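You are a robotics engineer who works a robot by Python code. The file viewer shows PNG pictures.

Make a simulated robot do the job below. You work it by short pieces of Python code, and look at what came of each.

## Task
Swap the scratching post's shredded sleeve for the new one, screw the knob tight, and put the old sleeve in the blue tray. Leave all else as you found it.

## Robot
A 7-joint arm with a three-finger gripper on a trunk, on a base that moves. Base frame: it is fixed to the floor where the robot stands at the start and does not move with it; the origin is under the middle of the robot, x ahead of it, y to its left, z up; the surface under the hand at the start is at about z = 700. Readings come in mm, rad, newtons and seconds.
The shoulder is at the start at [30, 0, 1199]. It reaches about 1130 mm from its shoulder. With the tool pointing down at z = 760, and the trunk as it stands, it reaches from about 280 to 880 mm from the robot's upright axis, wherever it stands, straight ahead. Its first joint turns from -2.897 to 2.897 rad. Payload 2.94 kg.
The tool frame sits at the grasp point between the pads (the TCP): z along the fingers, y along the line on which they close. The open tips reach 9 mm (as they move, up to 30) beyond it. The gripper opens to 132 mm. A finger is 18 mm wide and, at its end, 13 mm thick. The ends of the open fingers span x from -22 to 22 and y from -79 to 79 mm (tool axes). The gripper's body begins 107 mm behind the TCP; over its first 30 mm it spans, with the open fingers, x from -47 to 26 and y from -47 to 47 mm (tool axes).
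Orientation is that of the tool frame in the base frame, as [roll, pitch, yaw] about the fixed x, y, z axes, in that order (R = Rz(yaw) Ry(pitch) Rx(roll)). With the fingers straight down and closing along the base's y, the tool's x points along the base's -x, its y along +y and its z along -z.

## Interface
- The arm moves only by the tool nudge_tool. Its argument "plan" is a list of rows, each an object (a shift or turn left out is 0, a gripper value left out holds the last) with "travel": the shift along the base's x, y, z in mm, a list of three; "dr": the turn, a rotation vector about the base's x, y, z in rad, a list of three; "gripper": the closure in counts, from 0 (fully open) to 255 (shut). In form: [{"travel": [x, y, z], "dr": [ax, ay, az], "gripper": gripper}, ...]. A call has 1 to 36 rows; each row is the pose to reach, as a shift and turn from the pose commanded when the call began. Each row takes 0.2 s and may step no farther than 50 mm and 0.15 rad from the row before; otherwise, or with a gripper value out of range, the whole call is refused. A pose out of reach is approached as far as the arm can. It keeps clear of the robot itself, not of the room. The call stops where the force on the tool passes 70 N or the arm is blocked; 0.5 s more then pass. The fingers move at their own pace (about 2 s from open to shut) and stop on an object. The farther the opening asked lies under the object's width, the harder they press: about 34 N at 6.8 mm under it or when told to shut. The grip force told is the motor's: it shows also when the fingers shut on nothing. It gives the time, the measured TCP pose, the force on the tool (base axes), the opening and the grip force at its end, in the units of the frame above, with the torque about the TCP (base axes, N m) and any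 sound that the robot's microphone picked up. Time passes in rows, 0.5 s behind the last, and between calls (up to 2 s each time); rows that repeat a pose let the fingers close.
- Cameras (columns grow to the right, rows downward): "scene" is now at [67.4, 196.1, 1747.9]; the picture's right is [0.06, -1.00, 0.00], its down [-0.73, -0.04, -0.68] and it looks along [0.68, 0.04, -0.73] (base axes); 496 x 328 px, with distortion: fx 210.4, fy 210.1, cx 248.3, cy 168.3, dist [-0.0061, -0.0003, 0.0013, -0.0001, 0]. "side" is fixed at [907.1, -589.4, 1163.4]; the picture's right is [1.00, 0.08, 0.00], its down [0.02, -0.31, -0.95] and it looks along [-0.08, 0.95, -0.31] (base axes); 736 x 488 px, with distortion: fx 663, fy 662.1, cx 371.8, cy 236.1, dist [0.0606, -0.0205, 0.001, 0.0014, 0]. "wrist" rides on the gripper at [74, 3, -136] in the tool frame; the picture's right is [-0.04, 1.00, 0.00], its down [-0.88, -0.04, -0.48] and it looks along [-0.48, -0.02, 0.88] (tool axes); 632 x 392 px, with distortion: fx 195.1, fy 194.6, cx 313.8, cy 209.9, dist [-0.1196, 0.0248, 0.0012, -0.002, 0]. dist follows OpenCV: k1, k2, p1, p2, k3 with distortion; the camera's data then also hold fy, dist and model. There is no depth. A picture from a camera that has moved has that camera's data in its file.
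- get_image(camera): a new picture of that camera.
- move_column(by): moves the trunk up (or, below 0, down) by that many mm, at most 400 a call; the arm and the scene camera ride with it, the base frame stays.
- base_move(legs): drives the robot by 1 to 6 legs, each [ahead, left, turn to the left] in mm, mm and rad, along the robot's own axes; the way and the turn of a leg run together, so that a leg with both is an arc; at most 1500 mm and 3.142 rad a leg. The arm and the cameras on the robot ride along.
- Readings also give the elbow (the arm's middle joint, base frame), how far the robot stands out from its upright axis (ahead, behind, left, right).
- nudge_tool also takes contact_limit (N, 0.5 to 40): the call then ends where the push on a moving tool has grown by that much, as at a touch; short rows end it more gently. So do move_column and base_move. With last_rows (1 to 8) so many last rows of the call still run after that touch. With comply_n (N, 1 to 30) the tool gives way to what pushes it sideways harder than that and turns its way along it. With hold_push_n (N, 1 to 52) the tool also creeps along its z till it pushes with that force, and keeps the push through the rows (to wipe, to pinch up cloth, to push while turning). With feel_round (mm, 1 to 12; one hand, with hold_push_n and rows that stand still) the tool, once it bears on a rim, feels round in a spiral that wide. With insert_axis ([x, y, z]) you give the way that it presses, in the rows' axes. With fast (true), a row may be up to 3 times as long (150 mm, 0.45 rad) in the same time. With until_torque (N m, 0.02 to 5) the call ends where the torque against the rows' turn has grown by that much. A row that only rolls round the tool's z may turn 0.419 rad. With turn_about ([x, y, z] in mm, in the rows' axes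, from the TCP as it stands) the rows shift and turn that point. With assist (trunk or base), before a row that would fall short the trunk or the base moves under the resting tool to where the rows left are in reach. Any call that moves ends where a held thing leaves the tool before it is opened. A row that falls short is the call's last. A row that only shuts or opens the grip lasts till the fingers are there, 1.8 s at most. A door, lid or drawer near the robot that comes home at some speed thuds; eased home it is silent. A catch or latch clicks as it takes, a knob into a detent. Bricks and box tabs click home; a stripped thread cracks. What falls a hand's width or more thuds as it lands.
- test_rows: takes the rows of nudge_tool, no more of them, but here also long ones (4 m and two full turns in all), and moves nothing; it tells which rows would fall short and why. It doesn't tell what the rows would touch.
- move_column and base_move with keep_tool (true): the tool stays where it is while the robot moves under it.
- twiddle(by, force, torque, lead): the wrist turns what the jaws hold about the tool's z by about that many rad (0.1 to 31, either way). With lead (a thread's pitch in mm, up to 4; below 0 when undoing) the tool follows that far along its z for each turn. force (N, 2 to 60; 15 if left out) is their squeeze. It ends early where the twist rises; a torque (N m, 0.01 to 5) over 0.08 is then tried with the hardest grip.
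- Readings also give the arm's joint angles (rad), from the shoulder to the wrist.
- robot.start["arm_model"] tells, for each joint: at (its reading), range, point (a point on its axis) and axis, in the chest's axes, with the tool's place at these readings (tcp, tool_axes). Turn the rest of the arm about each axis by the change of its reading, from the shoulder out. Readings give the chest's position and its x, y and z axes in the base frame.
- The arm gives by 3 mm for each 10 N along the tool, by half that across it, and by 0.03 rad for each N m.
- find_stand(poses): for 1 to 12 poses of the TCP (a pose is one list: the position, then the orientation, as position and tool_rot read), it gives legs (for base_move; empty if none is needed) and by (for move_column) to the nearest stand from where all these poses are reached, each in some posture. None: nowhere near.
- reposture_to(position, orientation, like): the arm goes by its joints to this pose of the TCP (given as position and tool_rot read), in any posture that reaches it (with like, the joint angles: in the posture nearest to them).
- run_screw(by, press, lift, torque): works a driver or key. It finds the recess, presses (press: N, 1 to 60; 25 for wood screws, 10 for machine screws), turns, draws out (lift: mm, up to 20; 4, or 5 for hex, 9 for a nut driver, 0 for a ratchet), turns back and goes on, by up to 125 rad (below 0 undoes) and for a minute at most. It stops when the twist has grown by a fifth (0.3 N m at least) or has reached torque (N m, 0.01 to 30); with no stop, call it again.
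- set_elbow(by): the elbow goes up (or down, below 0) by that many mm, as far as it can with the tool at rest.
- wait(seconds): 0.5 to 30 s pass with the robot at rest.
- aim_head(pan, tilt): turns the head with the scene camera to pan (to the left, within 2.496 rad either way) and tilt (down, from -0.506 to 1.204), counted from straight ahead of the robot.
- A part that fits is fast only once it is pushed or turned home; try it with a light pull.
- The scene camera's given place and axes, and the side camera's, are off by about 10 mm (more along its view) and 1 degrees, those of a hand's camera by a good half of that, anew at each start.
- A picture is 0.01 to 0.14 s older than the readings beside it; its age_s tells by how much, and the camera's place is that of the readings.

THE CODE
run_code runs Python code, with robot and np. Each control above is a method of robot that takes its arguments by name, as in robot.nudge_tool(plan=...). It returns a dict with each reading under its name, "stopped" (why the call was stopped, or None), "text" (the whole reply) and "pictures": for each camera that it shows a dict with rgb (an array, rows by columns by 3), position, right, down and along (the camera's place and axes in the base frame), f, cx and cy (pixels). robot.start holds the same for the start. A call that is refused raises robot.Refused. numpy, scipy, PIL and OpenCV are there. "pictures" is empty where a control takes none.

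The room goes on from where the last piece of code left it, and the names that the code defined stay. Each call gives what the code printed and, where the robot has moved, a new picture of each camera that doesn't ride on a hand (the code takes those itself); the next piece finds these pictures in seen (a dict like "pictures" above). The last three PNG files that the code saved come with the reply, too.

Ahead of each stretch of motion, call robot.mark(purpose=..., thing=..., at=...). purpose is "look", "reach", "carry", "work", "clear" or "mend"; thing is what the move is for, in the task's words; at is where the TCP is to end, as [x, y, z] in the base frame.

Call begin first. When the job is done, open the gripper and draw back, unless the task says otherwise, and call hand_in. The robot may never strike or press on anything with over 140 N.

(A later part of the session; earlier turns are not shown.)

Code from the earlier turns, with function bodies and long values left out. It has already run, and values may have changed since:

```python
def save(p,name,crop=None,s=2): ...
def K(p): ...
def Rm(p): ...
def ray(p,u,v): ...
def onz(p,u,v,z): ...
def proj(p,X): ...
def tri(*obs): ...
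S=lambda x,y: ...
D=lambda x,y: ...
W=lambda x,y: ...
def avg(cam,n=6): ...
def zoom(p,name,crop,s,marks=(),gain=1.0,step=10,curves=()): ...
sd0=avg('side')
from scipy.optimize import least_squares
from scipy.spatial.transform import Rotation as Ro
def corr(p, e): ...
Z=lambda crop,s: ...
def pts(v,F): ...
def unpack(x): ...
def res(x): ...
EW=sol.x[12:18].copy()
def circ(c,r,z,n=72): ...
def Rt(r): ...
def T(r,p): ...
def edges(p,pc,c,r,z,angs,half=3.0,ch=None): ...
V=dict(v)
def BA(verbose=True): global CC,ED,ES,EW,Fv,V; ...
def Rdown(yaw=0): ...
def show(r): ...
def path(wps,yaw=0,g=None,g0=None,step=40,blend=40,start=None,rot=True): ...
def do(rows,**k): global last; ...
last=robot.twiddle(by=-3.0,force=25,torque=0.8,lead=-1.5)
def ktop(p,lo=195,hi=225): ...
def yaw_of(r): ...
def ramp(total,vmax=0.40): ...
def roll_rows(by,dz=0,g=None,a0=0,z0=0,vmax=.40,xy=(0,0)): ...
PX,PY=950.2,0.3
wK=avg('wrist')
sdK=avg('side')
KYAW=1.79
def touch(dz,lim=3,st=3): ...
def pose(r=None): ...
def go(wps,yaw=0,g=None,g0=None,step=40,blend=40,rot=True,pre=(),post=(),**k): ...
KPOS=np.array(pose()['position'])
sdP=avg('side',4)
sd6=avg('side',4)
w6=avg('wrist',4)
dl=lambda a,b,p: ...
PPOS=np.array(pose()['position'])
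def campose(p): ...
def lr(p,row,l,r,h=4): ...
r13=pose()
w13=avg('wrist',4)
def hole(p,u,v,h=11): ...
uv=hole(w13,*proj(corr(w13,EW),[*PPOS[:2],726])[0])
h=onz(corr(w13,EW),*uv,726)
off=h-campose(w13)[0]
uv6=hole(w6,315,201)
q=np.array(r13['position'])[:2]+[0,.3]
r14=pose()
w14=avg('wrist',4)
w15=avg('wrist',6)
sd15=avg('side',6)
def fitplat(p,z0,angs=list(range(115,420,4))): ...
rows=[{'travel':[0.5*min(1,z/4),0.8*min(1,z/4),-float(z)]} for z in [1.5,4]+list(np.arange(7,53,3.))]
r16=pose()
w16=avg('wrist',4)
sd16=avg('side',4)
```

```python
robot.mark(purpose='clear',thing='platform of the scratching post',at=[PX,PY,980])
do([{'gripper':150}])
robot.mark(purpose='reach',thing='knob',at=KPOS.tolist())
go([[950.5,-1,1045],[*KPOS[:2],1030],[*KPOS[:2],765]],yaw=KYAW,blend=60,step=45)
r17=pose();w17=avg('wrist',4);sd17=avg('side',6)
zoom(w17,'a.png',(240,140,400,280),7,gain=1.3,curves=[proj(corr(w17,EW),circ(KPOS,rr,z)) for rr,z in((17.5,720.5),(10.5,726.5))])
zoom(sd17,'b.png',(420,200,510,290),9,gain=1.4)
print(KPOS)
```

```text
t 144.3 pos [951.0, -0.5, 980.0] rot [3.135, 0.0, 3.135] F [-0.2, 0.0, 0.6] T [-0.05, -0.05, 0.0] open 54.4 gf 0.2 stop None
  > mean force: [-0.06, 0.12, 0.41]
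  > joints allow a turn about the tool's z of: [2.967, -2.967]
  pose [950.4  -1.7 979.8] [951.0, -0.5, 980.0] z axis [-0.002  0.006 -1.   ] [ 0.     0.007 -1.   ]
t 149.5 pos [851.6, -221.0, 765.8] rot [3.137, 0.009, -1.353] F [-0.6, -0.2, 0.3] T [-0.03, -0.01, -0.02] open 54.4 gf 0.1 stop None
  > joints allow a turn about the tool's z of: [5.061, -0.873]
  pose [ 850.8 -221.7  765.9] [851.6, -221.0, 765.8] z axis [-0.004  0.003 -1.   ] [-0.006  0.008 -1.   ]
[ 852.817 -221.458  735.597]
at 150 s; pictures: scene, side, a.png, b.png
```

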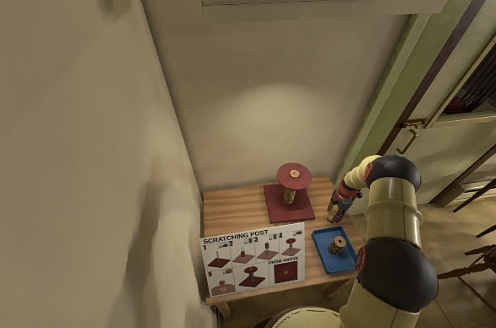

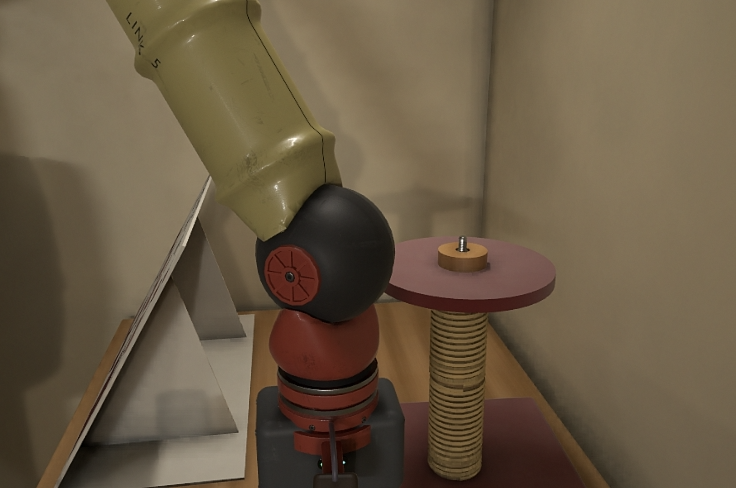

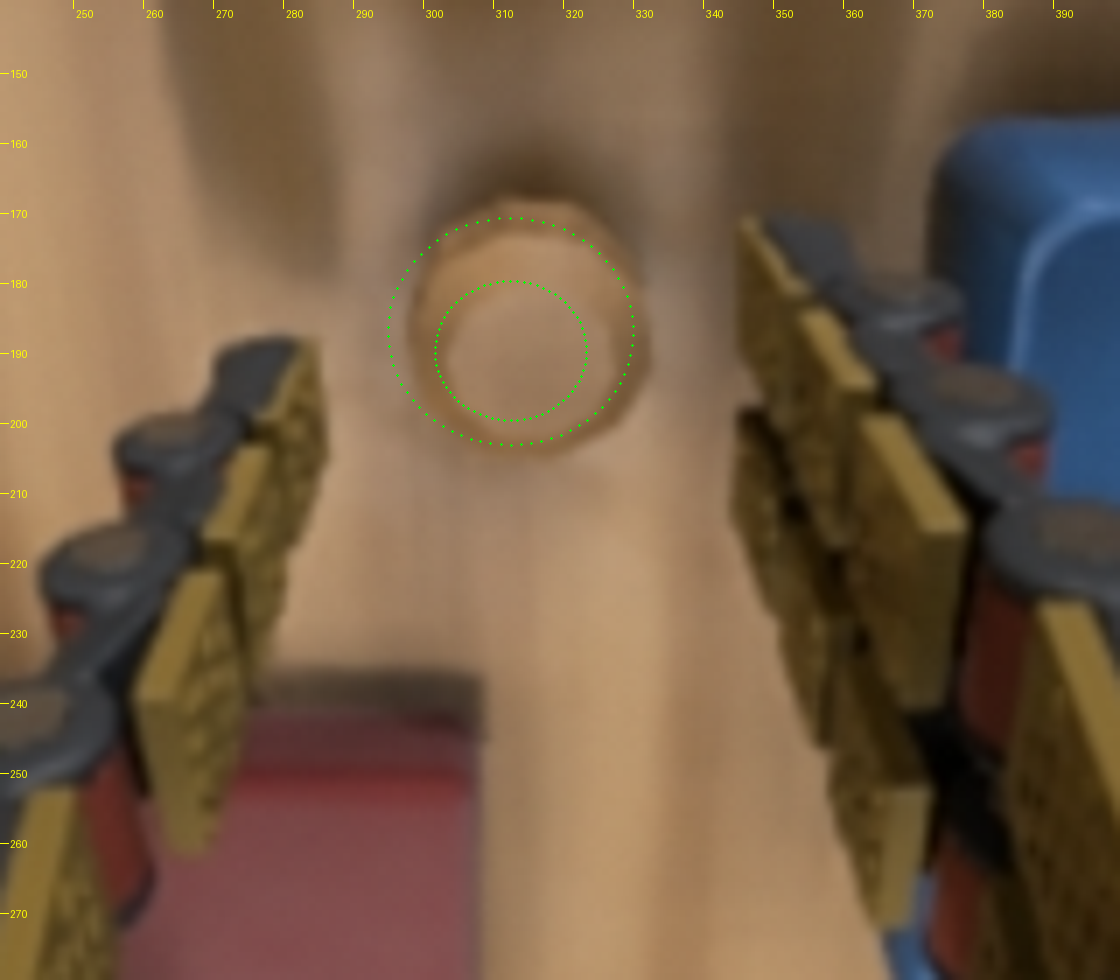

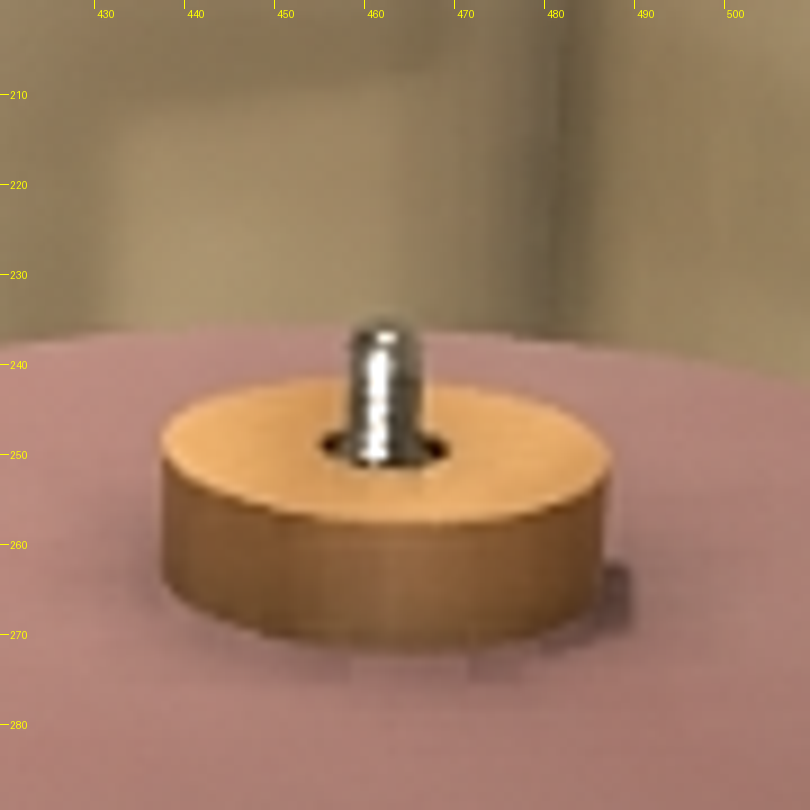

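```python
q=np.array(r17['position'])[:2]+[0,.7]
go([[*q,735.8]],g=166,step=14,post=[{'gripper':199}])
r18=pose();w18=avg('wrist',4)
if np.linalg.norm(last['ft_force'])<9 and 33<last['opening']<37.5:
    robot.mark(purpose='carry',thing='knob',at=[PX,PY,1003])
    go([[*q,1045],[950,0,1045],[950,0,1019]],yaw=2.8,blend=60,step=45)
r19=pose();w19=avg('wrist',6);sd19=avg('side',6);print(last['joint angles'])
zoom(w19,'a.png',(240,140,400,280),7,gain=1.5)
zoom(sd19,'b.png',(420,170,510,290),9,gain=1.6)
zoom(wK,'c.png',(240,140,400,280),7,gain=1.5)
```

```text
pose [ 850.8 -221.7  765.9] [851.6, -221.0, 765.8] z axis [-0.004  0.003 -1.   ] [-0.006  0.008 -1.   ]
t 155.5 pos [850.5, -220.6, 735.4] rot [3.141, -0.005, -3.137] F [0.8, 0.2, -0.9] T [0.0, 0.02, -0.03] open 35.0 gf 25.9 stop None
  > joints allow a turn about the tool's z of: [3.316, -2.618]
  pose [ 850.2 -220.   734.6] [850.5, -220.6, 735.4] z axis [-0.008  0.001 -1.   ] [-0.005  0.001 -1.   ]
  pose [ 850.2 -220.   734.6] [850.5, -220.6, 735.4] z axis [-0.008  0.001 -1.   ] [-0.005  0.001 -1.   ]
t 162.5 pos [951.3, -0.4, 1018.3] rot [-3.134, 0.002, -0.343] F [-0.1, -0.5, -1.1] T [0.01, -0.03, 0.01] open 35.0 gf 26.3 stop None
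  > joints allow a turn about the tool's z of: [5.76, -0.175]
  pose [ 950.9    0.9 1017.6] [951.3, -0.4, 1018.3] z axis [ 0.002  0.007 -1.   ] [ 0.001  0.008 -1.   ]
[0.003, 0.59, 0.389, 1.148, 0.01, 1.009, -2.81]
at 163 s; pictures: scene, side, a.png, b.png, c.png
```

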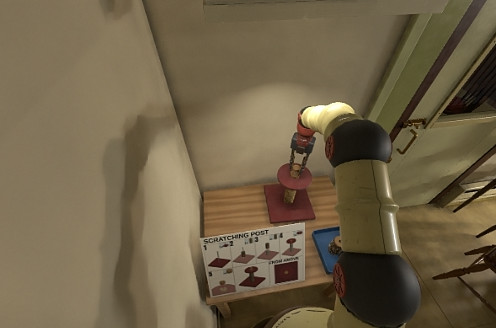

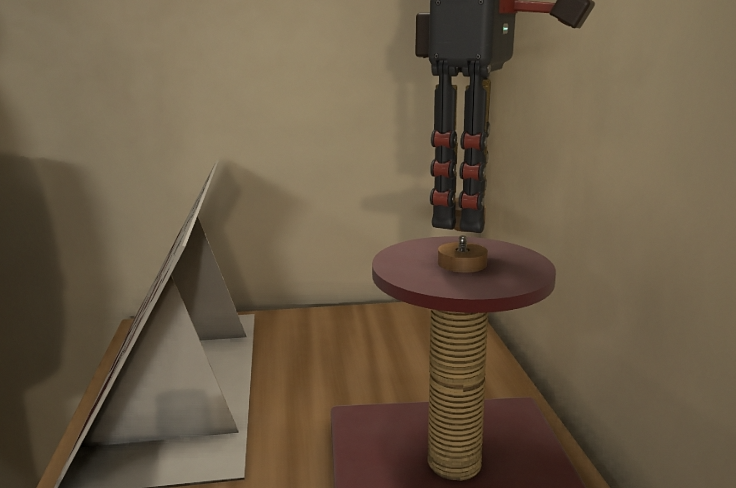

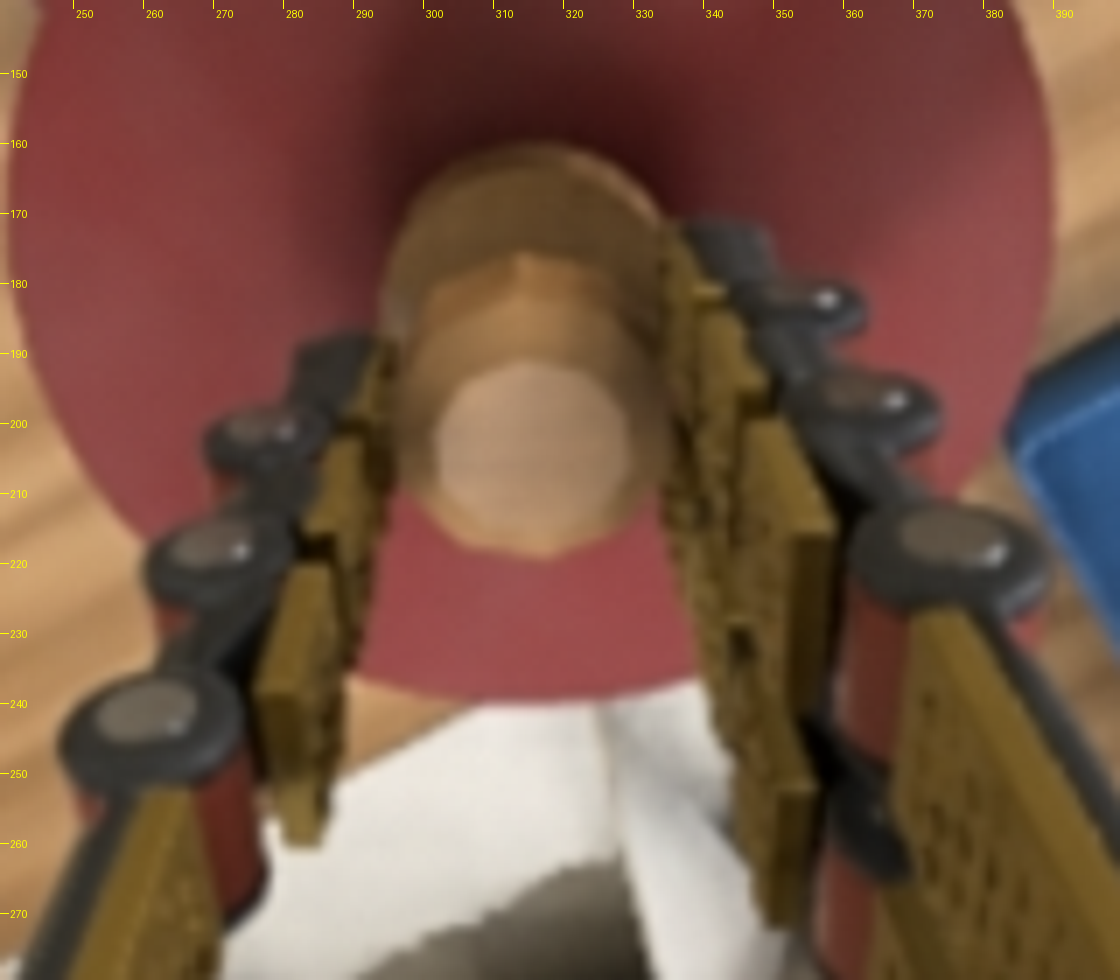

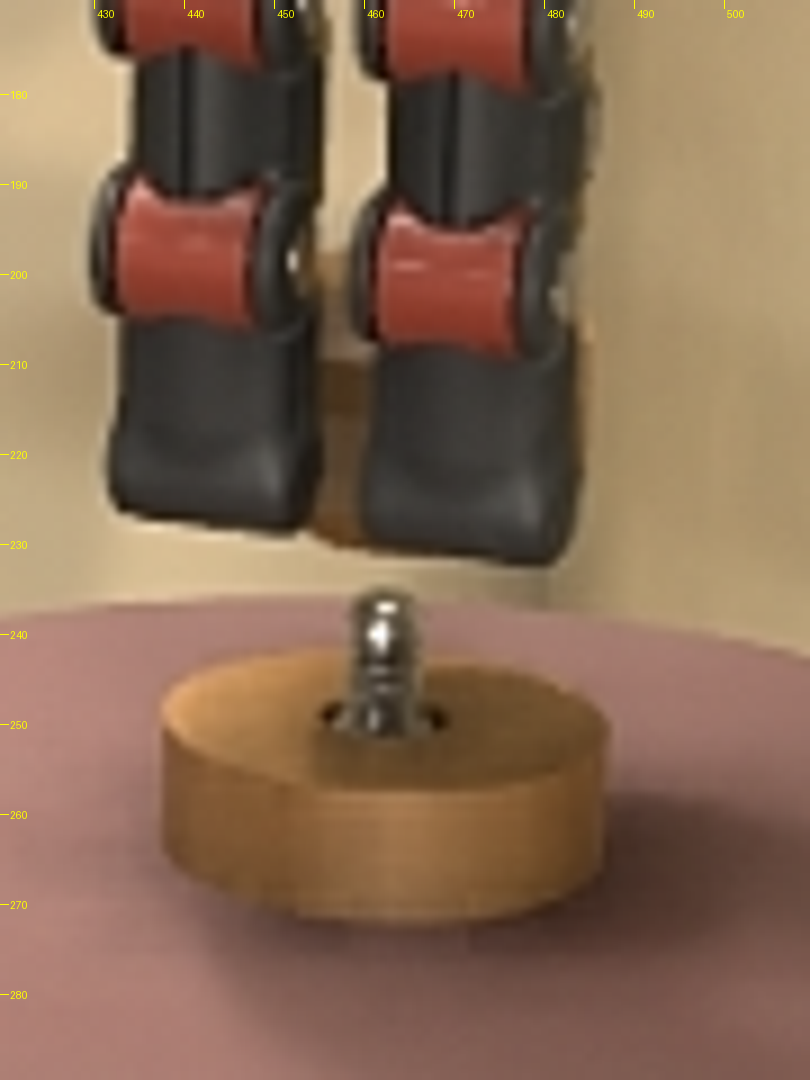

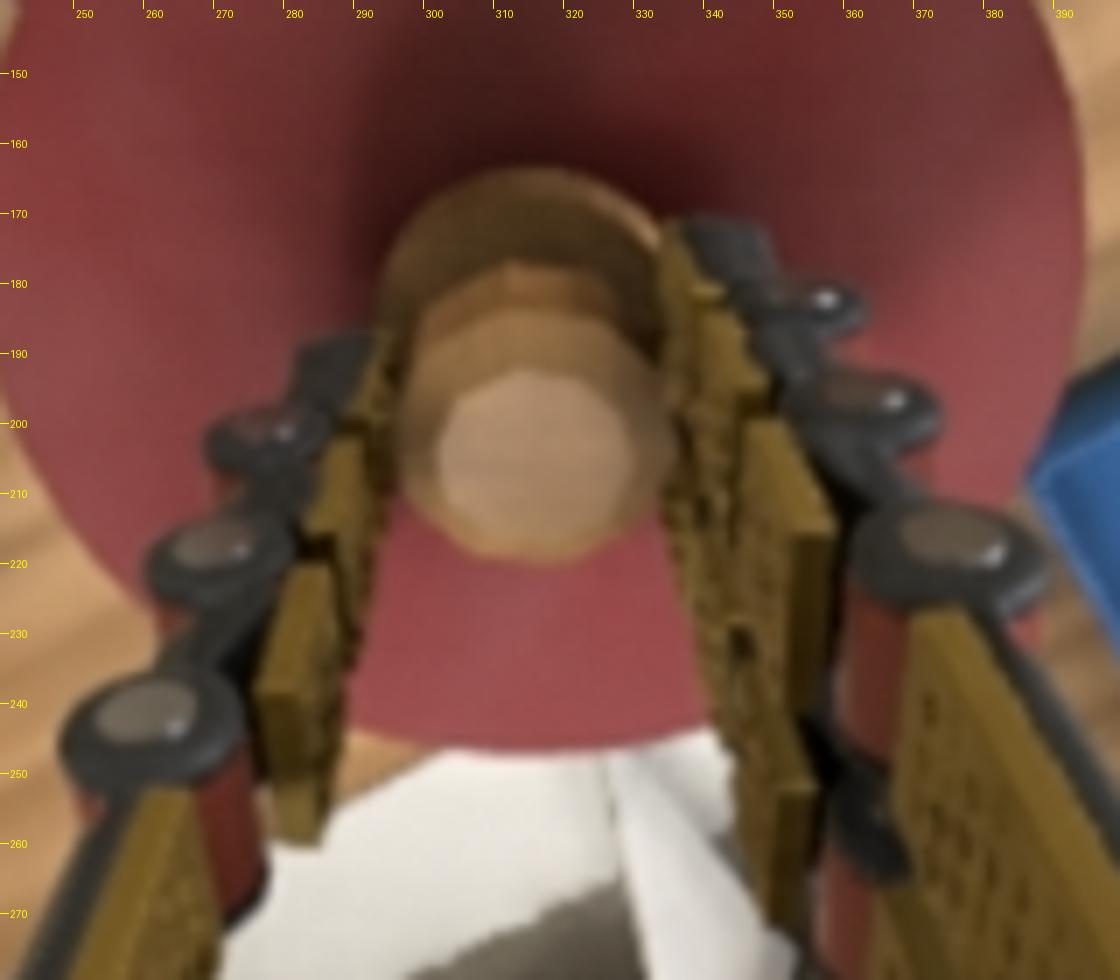

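```python
def fitw(p,x0,r,z,angs,half=3,free_r=False):
    c=corr(p,EW);x=np.array(list(x0)+[r],float)
    for it in range(2):
        e=edges(p,c,x[:2],x[2],z,angs,half);X=np.array([onz(c,*a,z) for a in e])
        s=least_squares(lambda x:np.r_[np.linalg.norm(X[:,:2]-x[:2],axis=1)-x[2],(x[2]-r)*(.01 if free_r else 50)],x,loss='cauchy',f_scale=.4);x=s.x
    return x.round(2),len(e)
for p in (wK,w19):
    t,R=campose(p);a=[d+160 for d in list(range(-20,21,4))+list(range(52,310,4))]
    pl=fitw(p,(950,0),V['plr'],947,a,3,True);kn=fitw(p,t[:2],11.6,t[2]-9,range(0,360,8),2,True)
    print(t,R[:,2],'platform',pl,'knob',kn,'knob-tcp',kn[0][:2]-t[:2],'knob-plat',kn[0][:2]-pl[0][:2])
print(fitplat(sdK,947),fitplat(sd19,947))
```

```text
[ 950.906   -0.022 1003.444] [ 0.01   0.007 -1.   ] platform (array([950.25,   0.12,  84.24]), 56) knob (array([949.92,  -0.16,  11.5 ]), 37) knob-tcp [-0.986 -0.138] knob-plat [-0.33 -0.28]
[ 950.929    0.91  1017.58 ] [ 0.002  0.007 -1.   ] platform (array([949.55,   0.77,  84.21]), 58) knob (array([951.13,   0.49,  11.5 ]), 37) knob-tcp [ 0.201 -0.42 ] knob-plat [ 1.58 -0.28]
[949.006   0.481 947.03 ] [949.23   -0.197 947.133]
at 163 s; pictures: none, as the robot has not moved
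```

```python
rows=[{'travel':[-1.7*min(1,z/3),0.3*min(1,z/3),-float(z)]} for z in [1,3]+list(np.arange(5,22,2.))]
do(rows,contact_limit=4)
r20=pose();w20=avg('wrist',6);sd20=avg('side',6)
def kinfo(p):
    t,R=campose(p);y=np.degrees(np.arctan2(-R[1,0],-R[0,0]));a=[d+y for d in list(range(-16,17,4))+list(range(56,306,4))]
    pl=fitw(p,(950,0),V['plr'],947,a,3,True);kn=fitw(p,t[:2],11.6,t[2]-9,range(0,360,8),2,True)
    print(t,'platform',pl,'knob',kn,'knob-tcp',kn[0][:2]-t[:2],'knob-plat',kn[0][:2]-pl[0][:2])
kinfo(w20)
zoom(w20,'a.png',(240,140,400,280),7,gain=1.5)
zoom(sd20,'b.png',(420,170,510,290),9,gain=1.6)
```

```text
t 165.1 pos [949.1, -0.4, 1001.5] rot [-3.139, 0.003, -0.343] F [-0.2, 0.2, 0.6] T [-0.03, -0.02, 0.03] open 35.0 gf 25.9 stop stopped in row 10: the force on the tool changed by as much as was asked; the commanded pose now lies on the row's line, as far along as the tool got
  > joints allow a turn about the tool's z of: [5.76, -0.175]
  > stopped in row 10: the force on the tool changed by as much as was asked; the commanded pose now lies on the row's line, as far along as the tool got
  pose [ 950.1   -0.2 1000.8] [949.1, -0.4, 1001.5] z axis [-0.001  0.003 -1.   ] [-0.002  0.004 -1.   ]
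[ 950.123   -0.19  1000.83 ] platform (array([950.8 ,  -0.96,  83.84]), 55) knob (array([950.18,  -0.59,  11.54]), 35) knob-tcp [ 0.057 -0.4  ] knob-plat [-0.62  0.37]
at 165 s; pictures: scene, side, a.png, b.png
```

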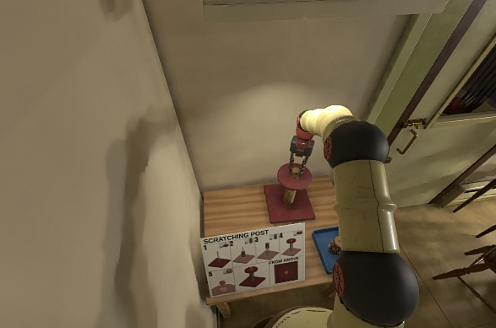

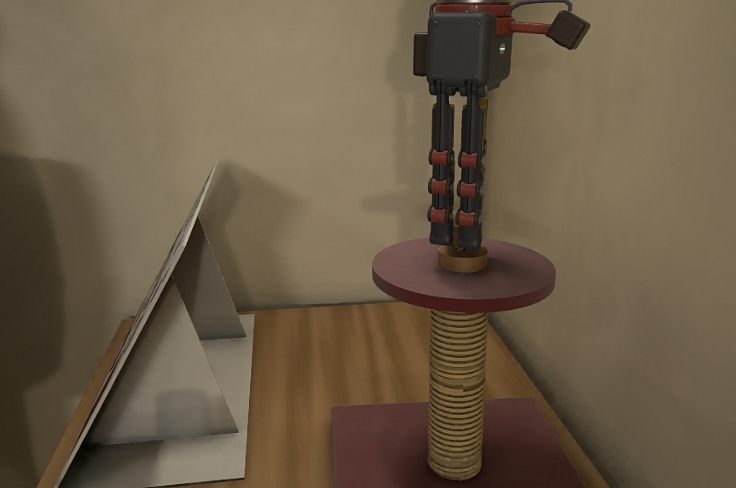

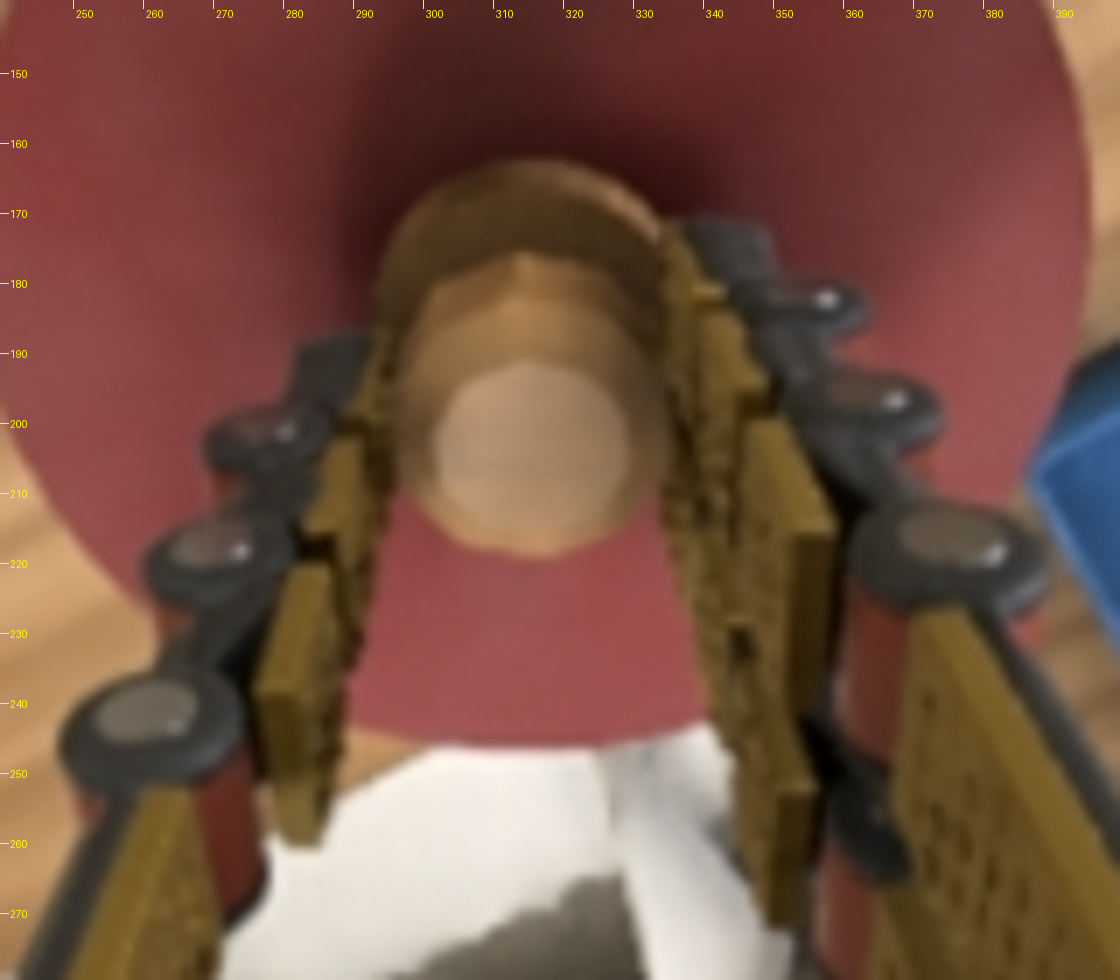

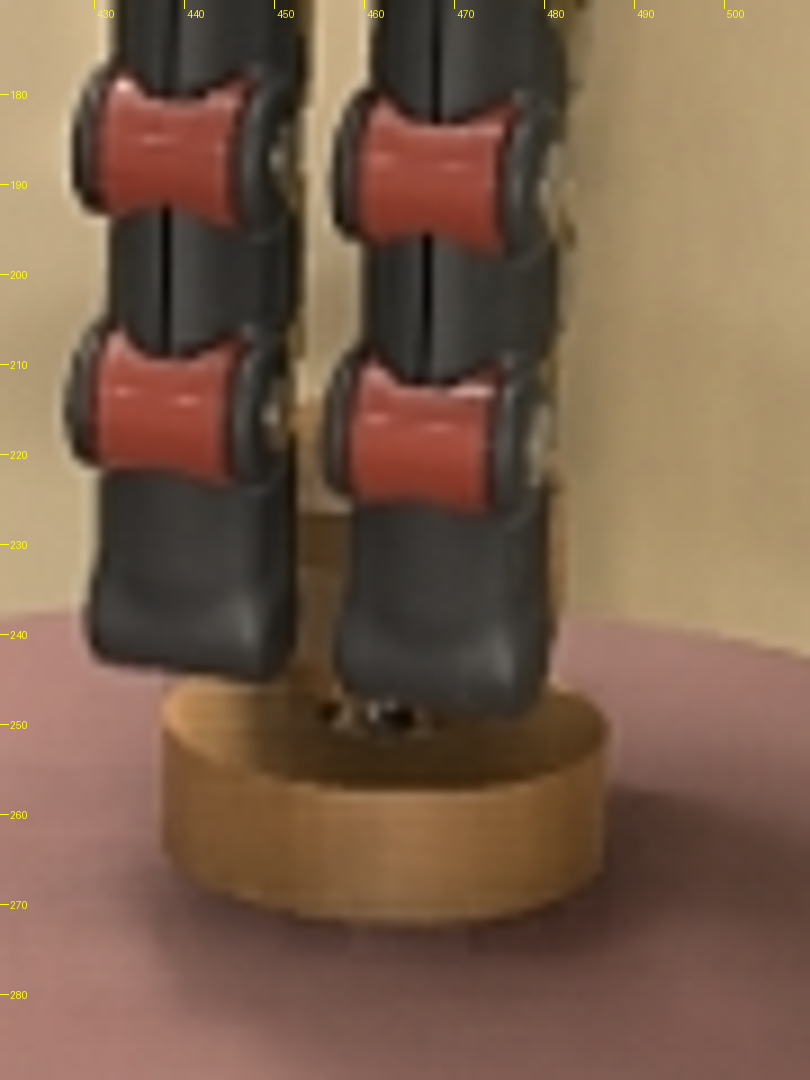

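```python
robot.mark(purpose='work',thing='knob',at=[PX,PY,997])
ecc=np.array([0.85,-0.3]);rows=[]
for i,u in enumerate(ramp(5.6,.38)):
    a=-5.6*u;s=ecc-np.array([[np.cos(a),-np.sin(a)],[np.sin(a),np.cos(a)]])@ecc
    rows.append({'travel':[float(s[0]),float(s[1]),float(-1.34*u-0.8*min(1,(i+1)/3))],'dr':[0,0,float(a)]})
shift=s
try:
    do(rows,until_torque=0.25)
except robot.Refused as ex: print('refused',ex)
w21=avg('wrist',4);sd21=avg('side',4);kinfo(w21)
zoom(w21,'a.png',(240,140,400,280),7,gain=1.5)
zoom(sd21,'b.png',(420,170,510,290),9,gain=1.6)
```

```text
t 168.6 pos [950.5, -0.8, 1000.8] rot [-3.138, 0.005, 0.341] F [-5.6, 1.0, 2.8] T [-0.01, 0.01, 0.01] open 35.0 gf 25.5 stop None
  > joints allow a turn about the tool's z of: [0.175, -5.76]
[ 949.787   -0.148 1000.392] platform (array([950.05,  -0.68,  84.14]), 61) knob (array([949.88,  -0.49,  11.5 ]), 21) knob-tcp [ 0.093 -0.342] knob-plat [-0.17  0.19]
at 169 s; pictures: scene, side, a.png, b.png
```

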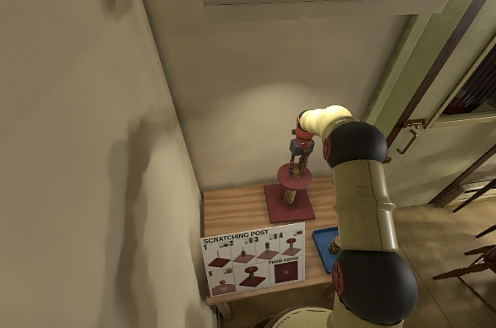

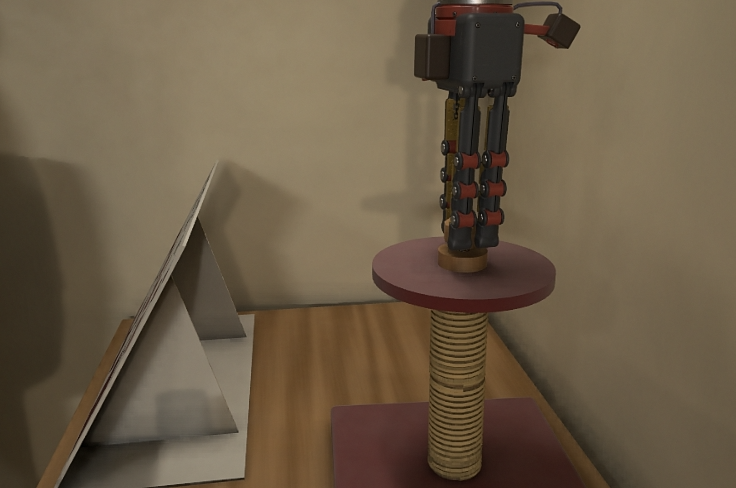

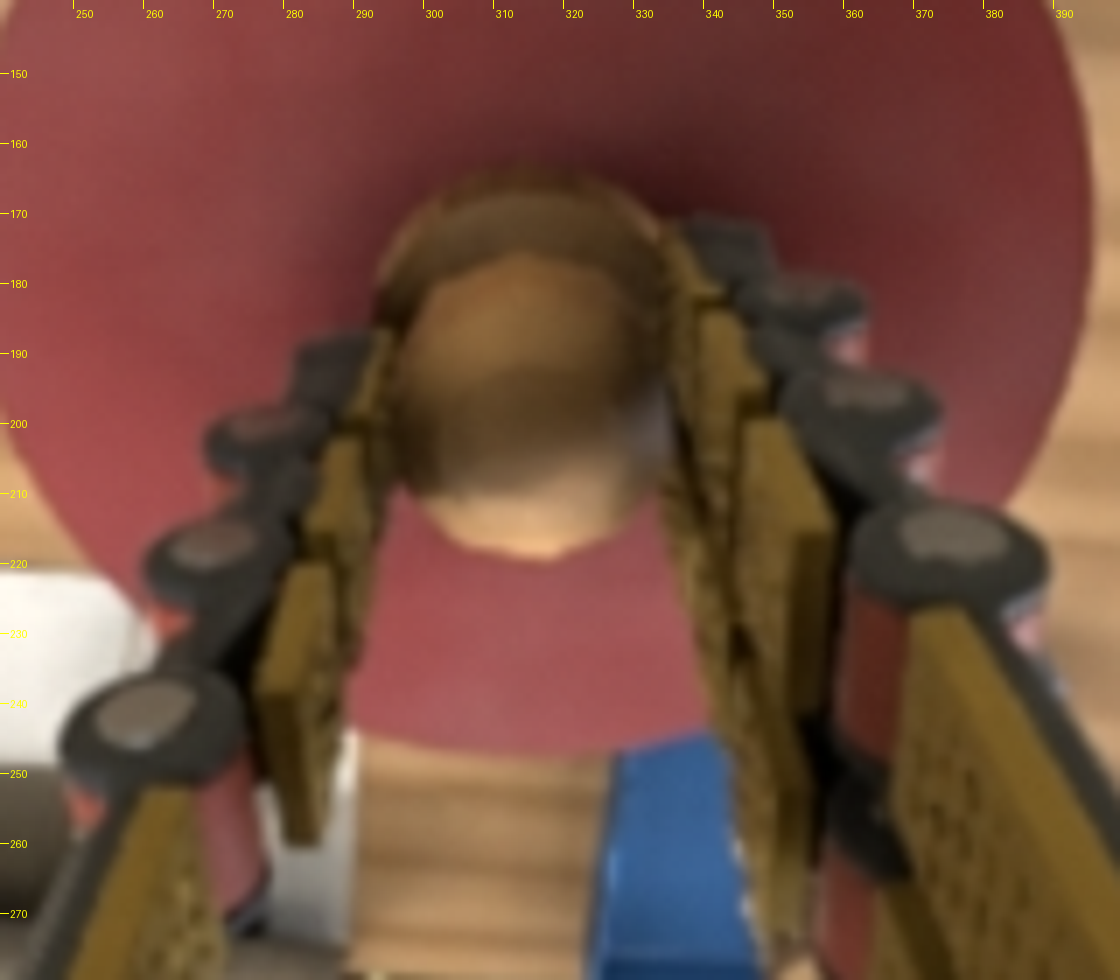

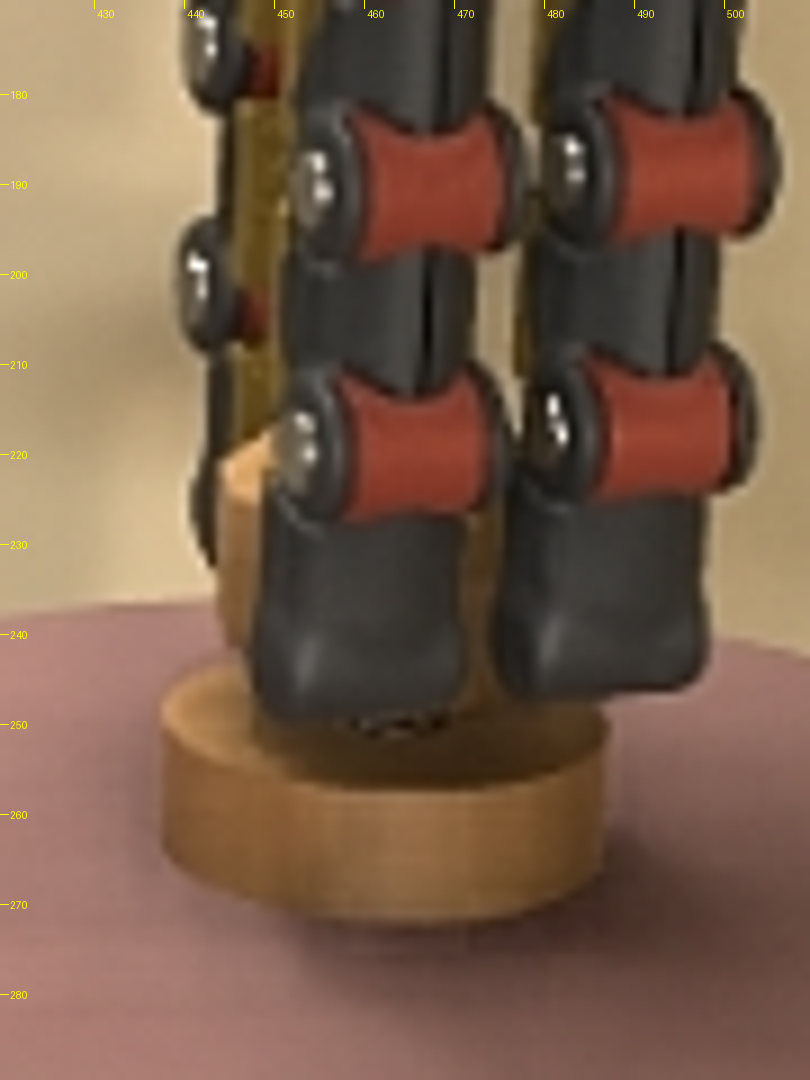

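```python
turned=5.6
for i in range(4):
    rows=[{'gripper':170}]+roll_rows(5.6,0.7 if i==0 else 0.4,170,xy=(0,0.3) if i==0 else (0,0));rows+=[dict(rows[-1],gripper=203)]
    do(rows)
    if last['stopped'] or np.linalg.norm(last['ft_force'])>10 or not 33<last['opening']<37: break
    do(roll_rows(-5.6,-1.75,vmax=.38 if i<2 else .25),until_torque=0.25);turned+=2.8-last['joint angles'][6]*-1
    print('turned',turned)
    if last['stopped'] or last['ft_force'][2]>5 or abs(last['wrist_torque'][2])>.15: break
r22=pose();w22=avg('wrist',4);sd22=avg('side',4)
zoom(w22,'a.png',(240,140,400,280),7,gain=1.5)
zoom(sd22,'b.png',(420,170,510,290),9,gain=1.6)
```

```text
t 174.7 pos [951.0, -0.3, 1000.6] rot [-3.139, 0.005, -0.337] F [2.9, 0.9, -0.2] T [0.03, -0.07, -0.02] open 34.6 gf 33.1 stop None
  > joints allow a turn about the tool's z of: [5.76, -0.175]
t 178.2 pos [951.0, 1.0, 1000.3] rot [-3.138, 0.0, 0.338] F [1.4, 0.7, 2.5] T [0.03, -0.02, 0.04] open 34.6 gf 32.6 stop None
  > joints allow a turn about the tool's z of: [0.175, -5.76]
turned 11.196
t 183.8 pos [951.3, 1.0, 1000.3] rot [-3.135, 0.002, -0.338] F [-1.1, 0.0, 0.0] T [0.05, -0.02, -0.02] open 34.6 gf 33.1 stop None
  > joints allow a turn about the tool's z of: [5.76, -0.175]
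t 187.4 pos [950.3, -0.3, 998.3] rot [-3.134, 0.005, 0.341] F [-1.8, 0.0, 2.3] T [0.0, -0.02, 0.04] open 34.6 gf 33.5 stop None
  > joints allow a turn about the tool's z of: [0.175, -5.76]
turned 16.789
t 192.7 pos [949.8, -0.3, 998.0] rot [-3.137, 0.01, -0.343] F [-1.1, 0.6, 0.2] T [0.05, -0.01, -0.01] open 35.3 gf 32.8 stop None
  > joints allow a turn about the tool's z of: [5.76, -0.175]
t 197.9 pos [949.0, 0.7, 996.7] rot [-3.134, 0.005, 0.341] F [-1.9, -1.4, 1.7] T [0.03, 0.05, 0.03] open 35.3 gf 32.9 stop None
  > joints allow a turn about the tool's z of: [0.175, -5.76]
turned 22.383000000000003
t 203.2 pos [950.0, 0.6, 997.2] rot [-3.138, 0.003, -0.338] F [2.0, -0.7, 0.6] T [-0.05, 0.05, -0.01] open 34.7 gf 32.7 stop None
  > joints allow a turn about the tool's z of: [5.76, -0.175]
t 206.5 pos [949.4, -0.6, 998.0] rot [-3.135, 0.004, 2.955] F [0.2, -0.4, 0.5] T [0.08, -0.1, -0.23] open 34.7 gf 32.8 stop stopped in row 14: the torque grew by the amount asked; the commanded pose is now the measured one
  > joints allow a turn about the tool's z of: [2.793, -3.142]
  > stopped in row 14: the torque grew by the amount asked; the commanded pose is now the measured one
turned 25.373
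  pose [950.1  -0.8 996.8] [949.4, -0.6, 998.0] z axis [-0.001 -0.006 -1.   ] [ 0.003 -0.007 -1.   ]
at 206 s; pictures: scene, side, a.png, b.png
```

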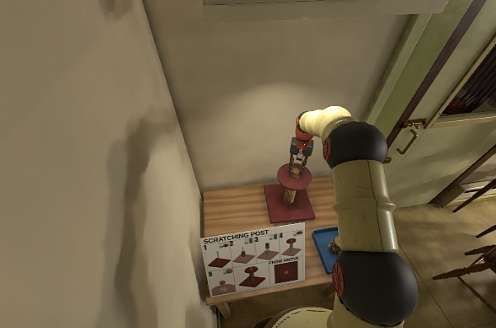

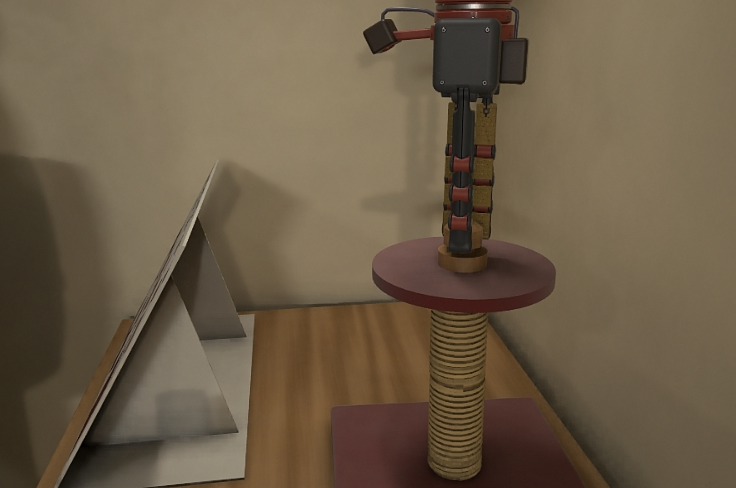

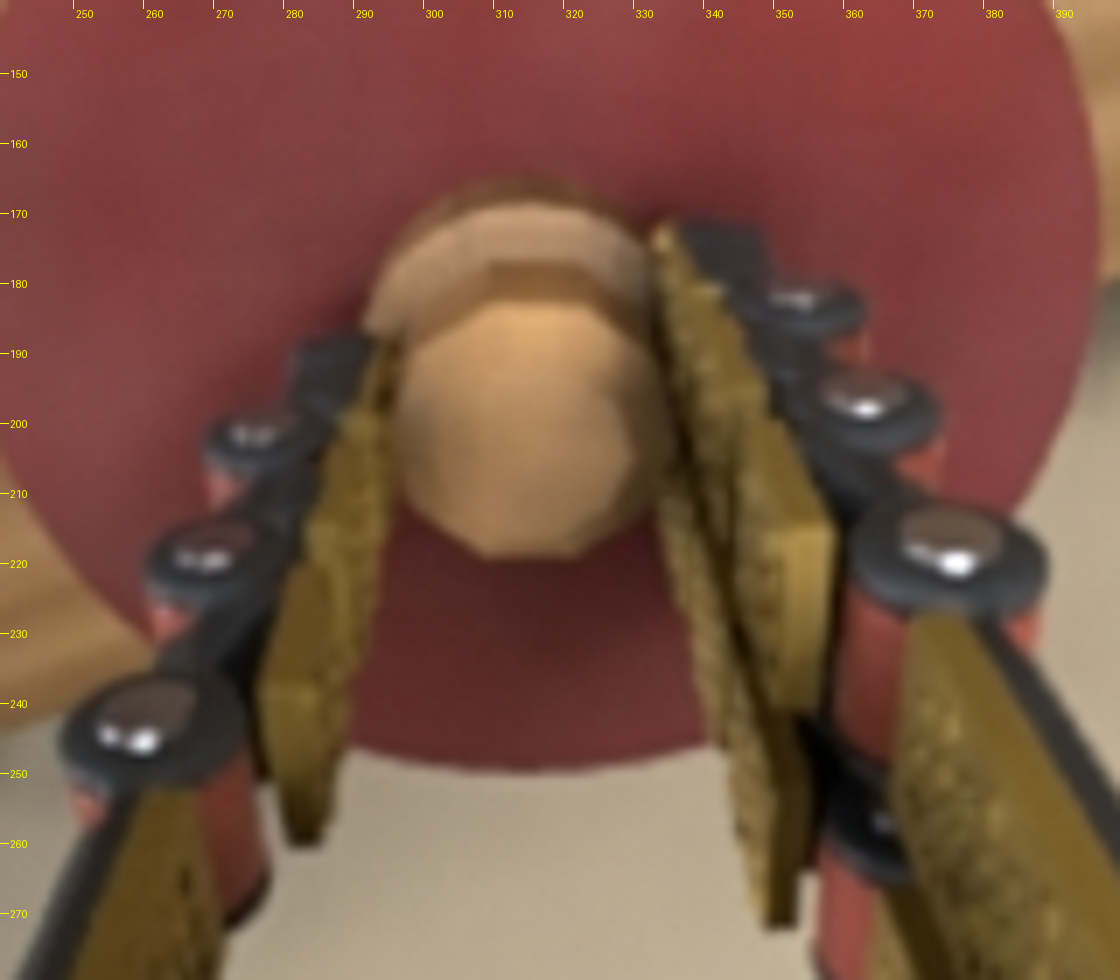

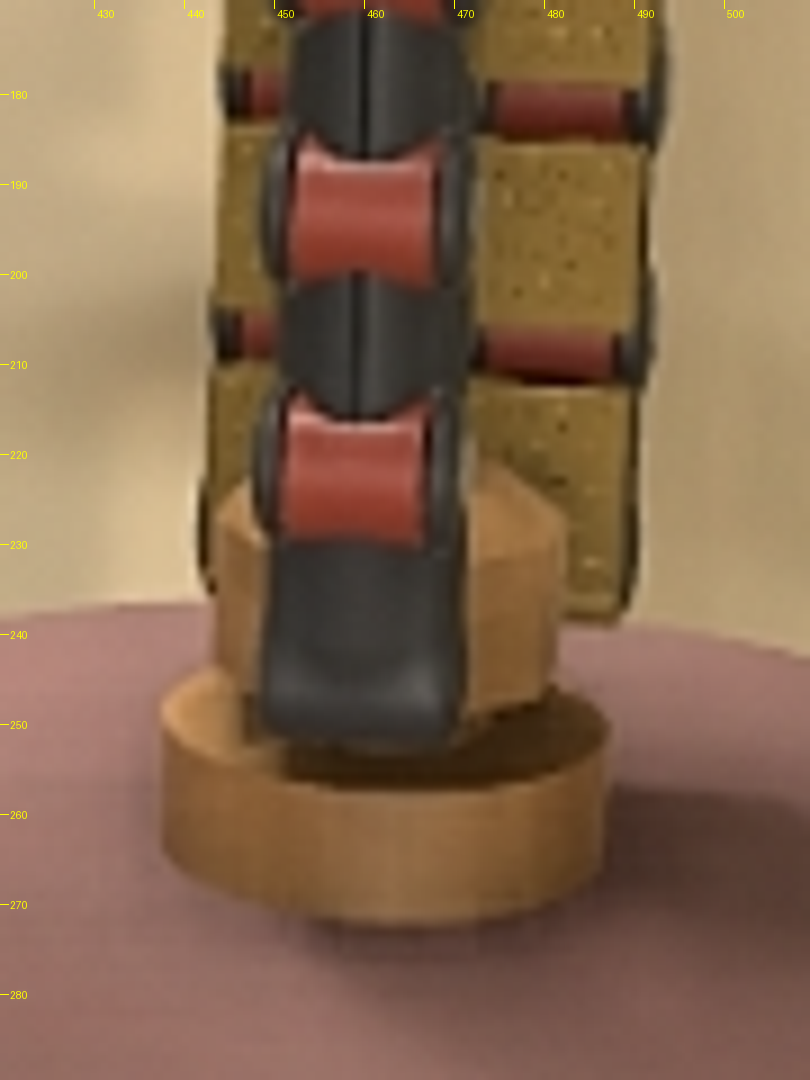

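```python
def basepos(p): return np.round([lr(p,row,332,u,6) for row,u in((415,543),(450,566),(480,585))],2).tolist()
print(basepos(sd0));print(basepos(sd22))
do([{'dr':[0,0,-0.02*i]} for i in range(1,16)],until_torque=0.75)
sd23=avg('side',4);w23=avg('wrist',4);print(basepos(sd23),last['joint angles'])
zoom(w23,'a.png',(240,140,400,280),7,gain=1.5)
zoom(sd23,'b.png',(420,170,510,290),9,gain=1.6)
```

```text
[[329.95, 542.71], [332.26, 564.52], [332.27, 584.89]]
[[330.0, 543.01], [332.34, 564.01], [331.84, 584.57]]
t 209.8 pos [949.1, -0.6, 997.9] rot [-3.133, 0.011, 2.677] F [-1.3, -2.2, 1.0] T [-0.07, -0.08, 0.39] open 34.7 gf 33.0 stop None
  > joints allow a turn about the tool's z of: [2.443, -3.491]
[[329.95, 542.77], [332.36, 564.76], [331.86, 584.8]] [-0.005, 0.6, 0.408, 1.154, -0.014, 0.967, 0.476]
at 210 s; pictures: scene, side, a.png, b.png
```

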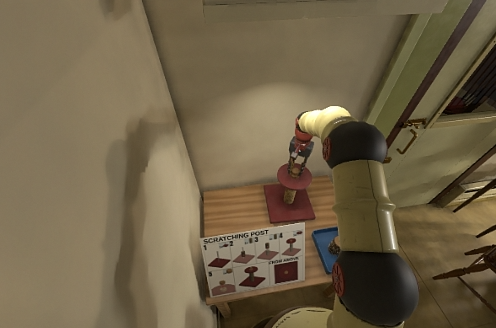

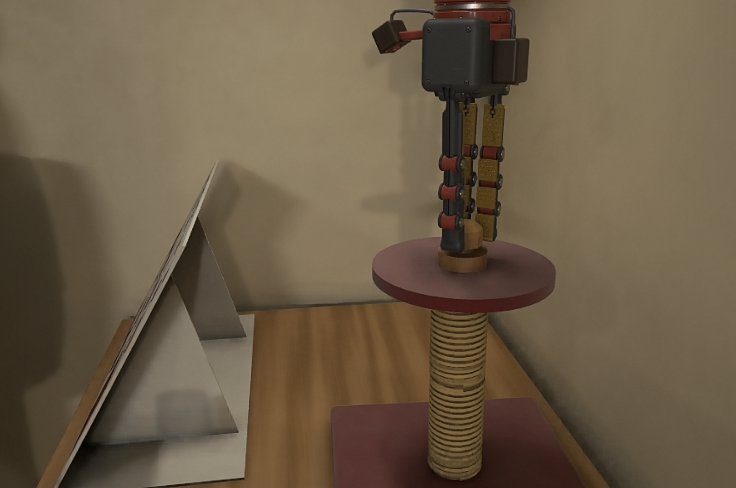

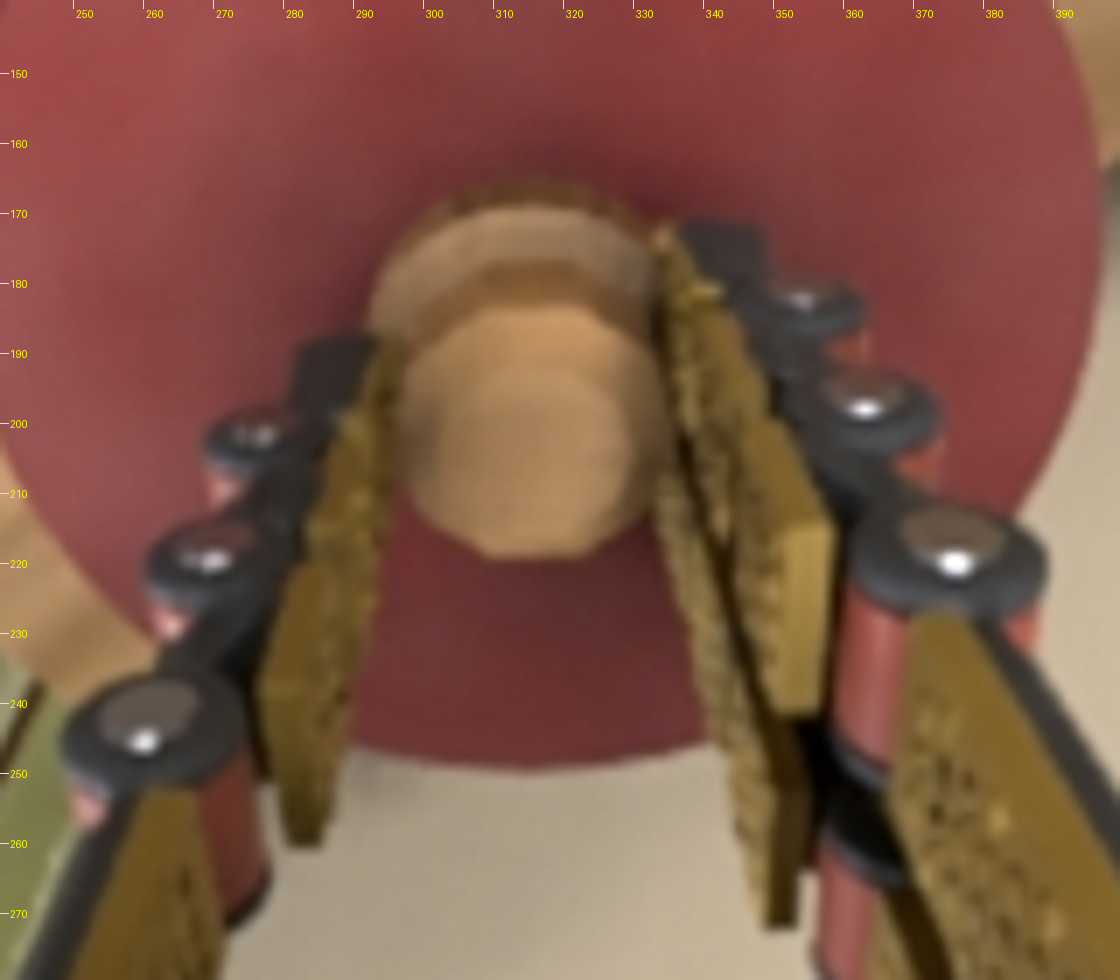

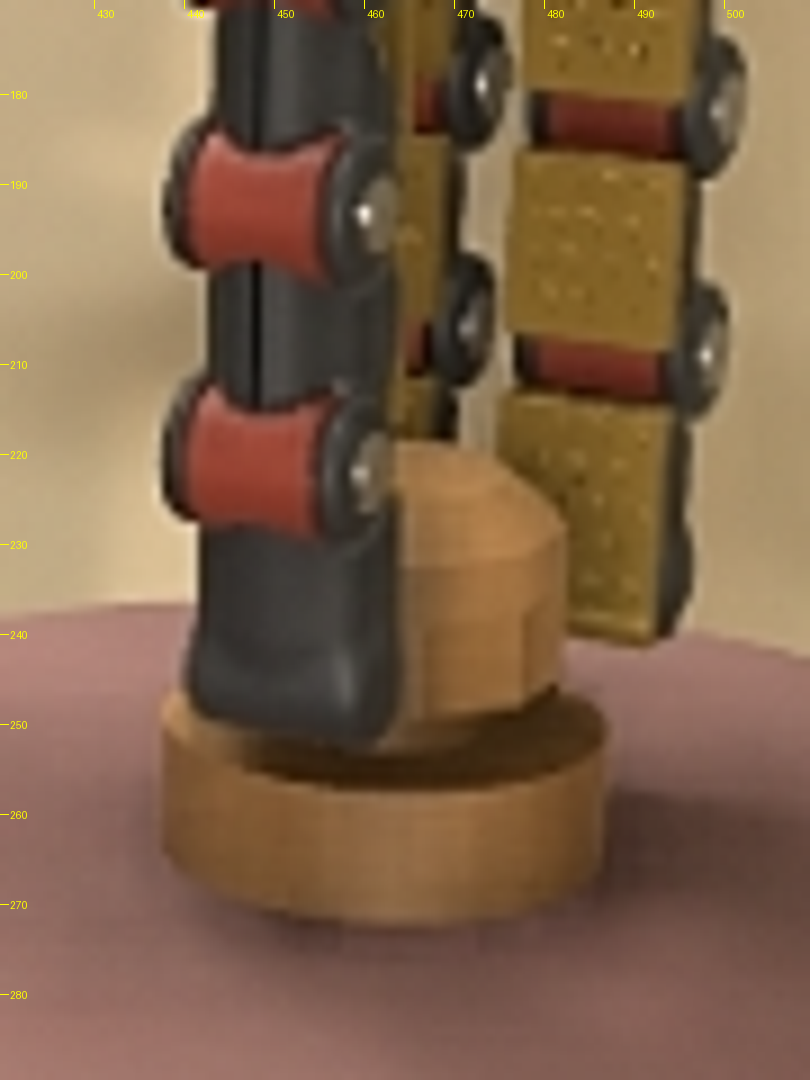

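```python
do([{'dr':[0,0,-0.02*i]} for i in range(1,16)],until_torque=0.28)
sd24=avg('side',4);w24=avg('wrist',4);print(basepos(sd24),last['joint angles'])
zoom(w24,'a.png',(240,140,400,280),7,gain=1.5)
zoom(sd24,'b.png',(420,170,510,290),9,gain=1.6)
```

```text
t 213.0 pos [949.7, -0.1, 998.3] rot [-3.127, 0.004, 2.377] F [-2.7, 0.4, 1.8] T [-0.13, 0.1, 0.41] open 34.7 gf 32.6 stop None
  > joints allow a turn about the tool's z of: [2.094, -3.665]
[[330.03, 543.07], [332.37, 564.25], [331.82, 584.29]] [-0.005, 0.613, 0.401, 1.143, -0.014, 0.984, 0.775]
at 213 s; pictures: scene, side, a.png, b.png
```

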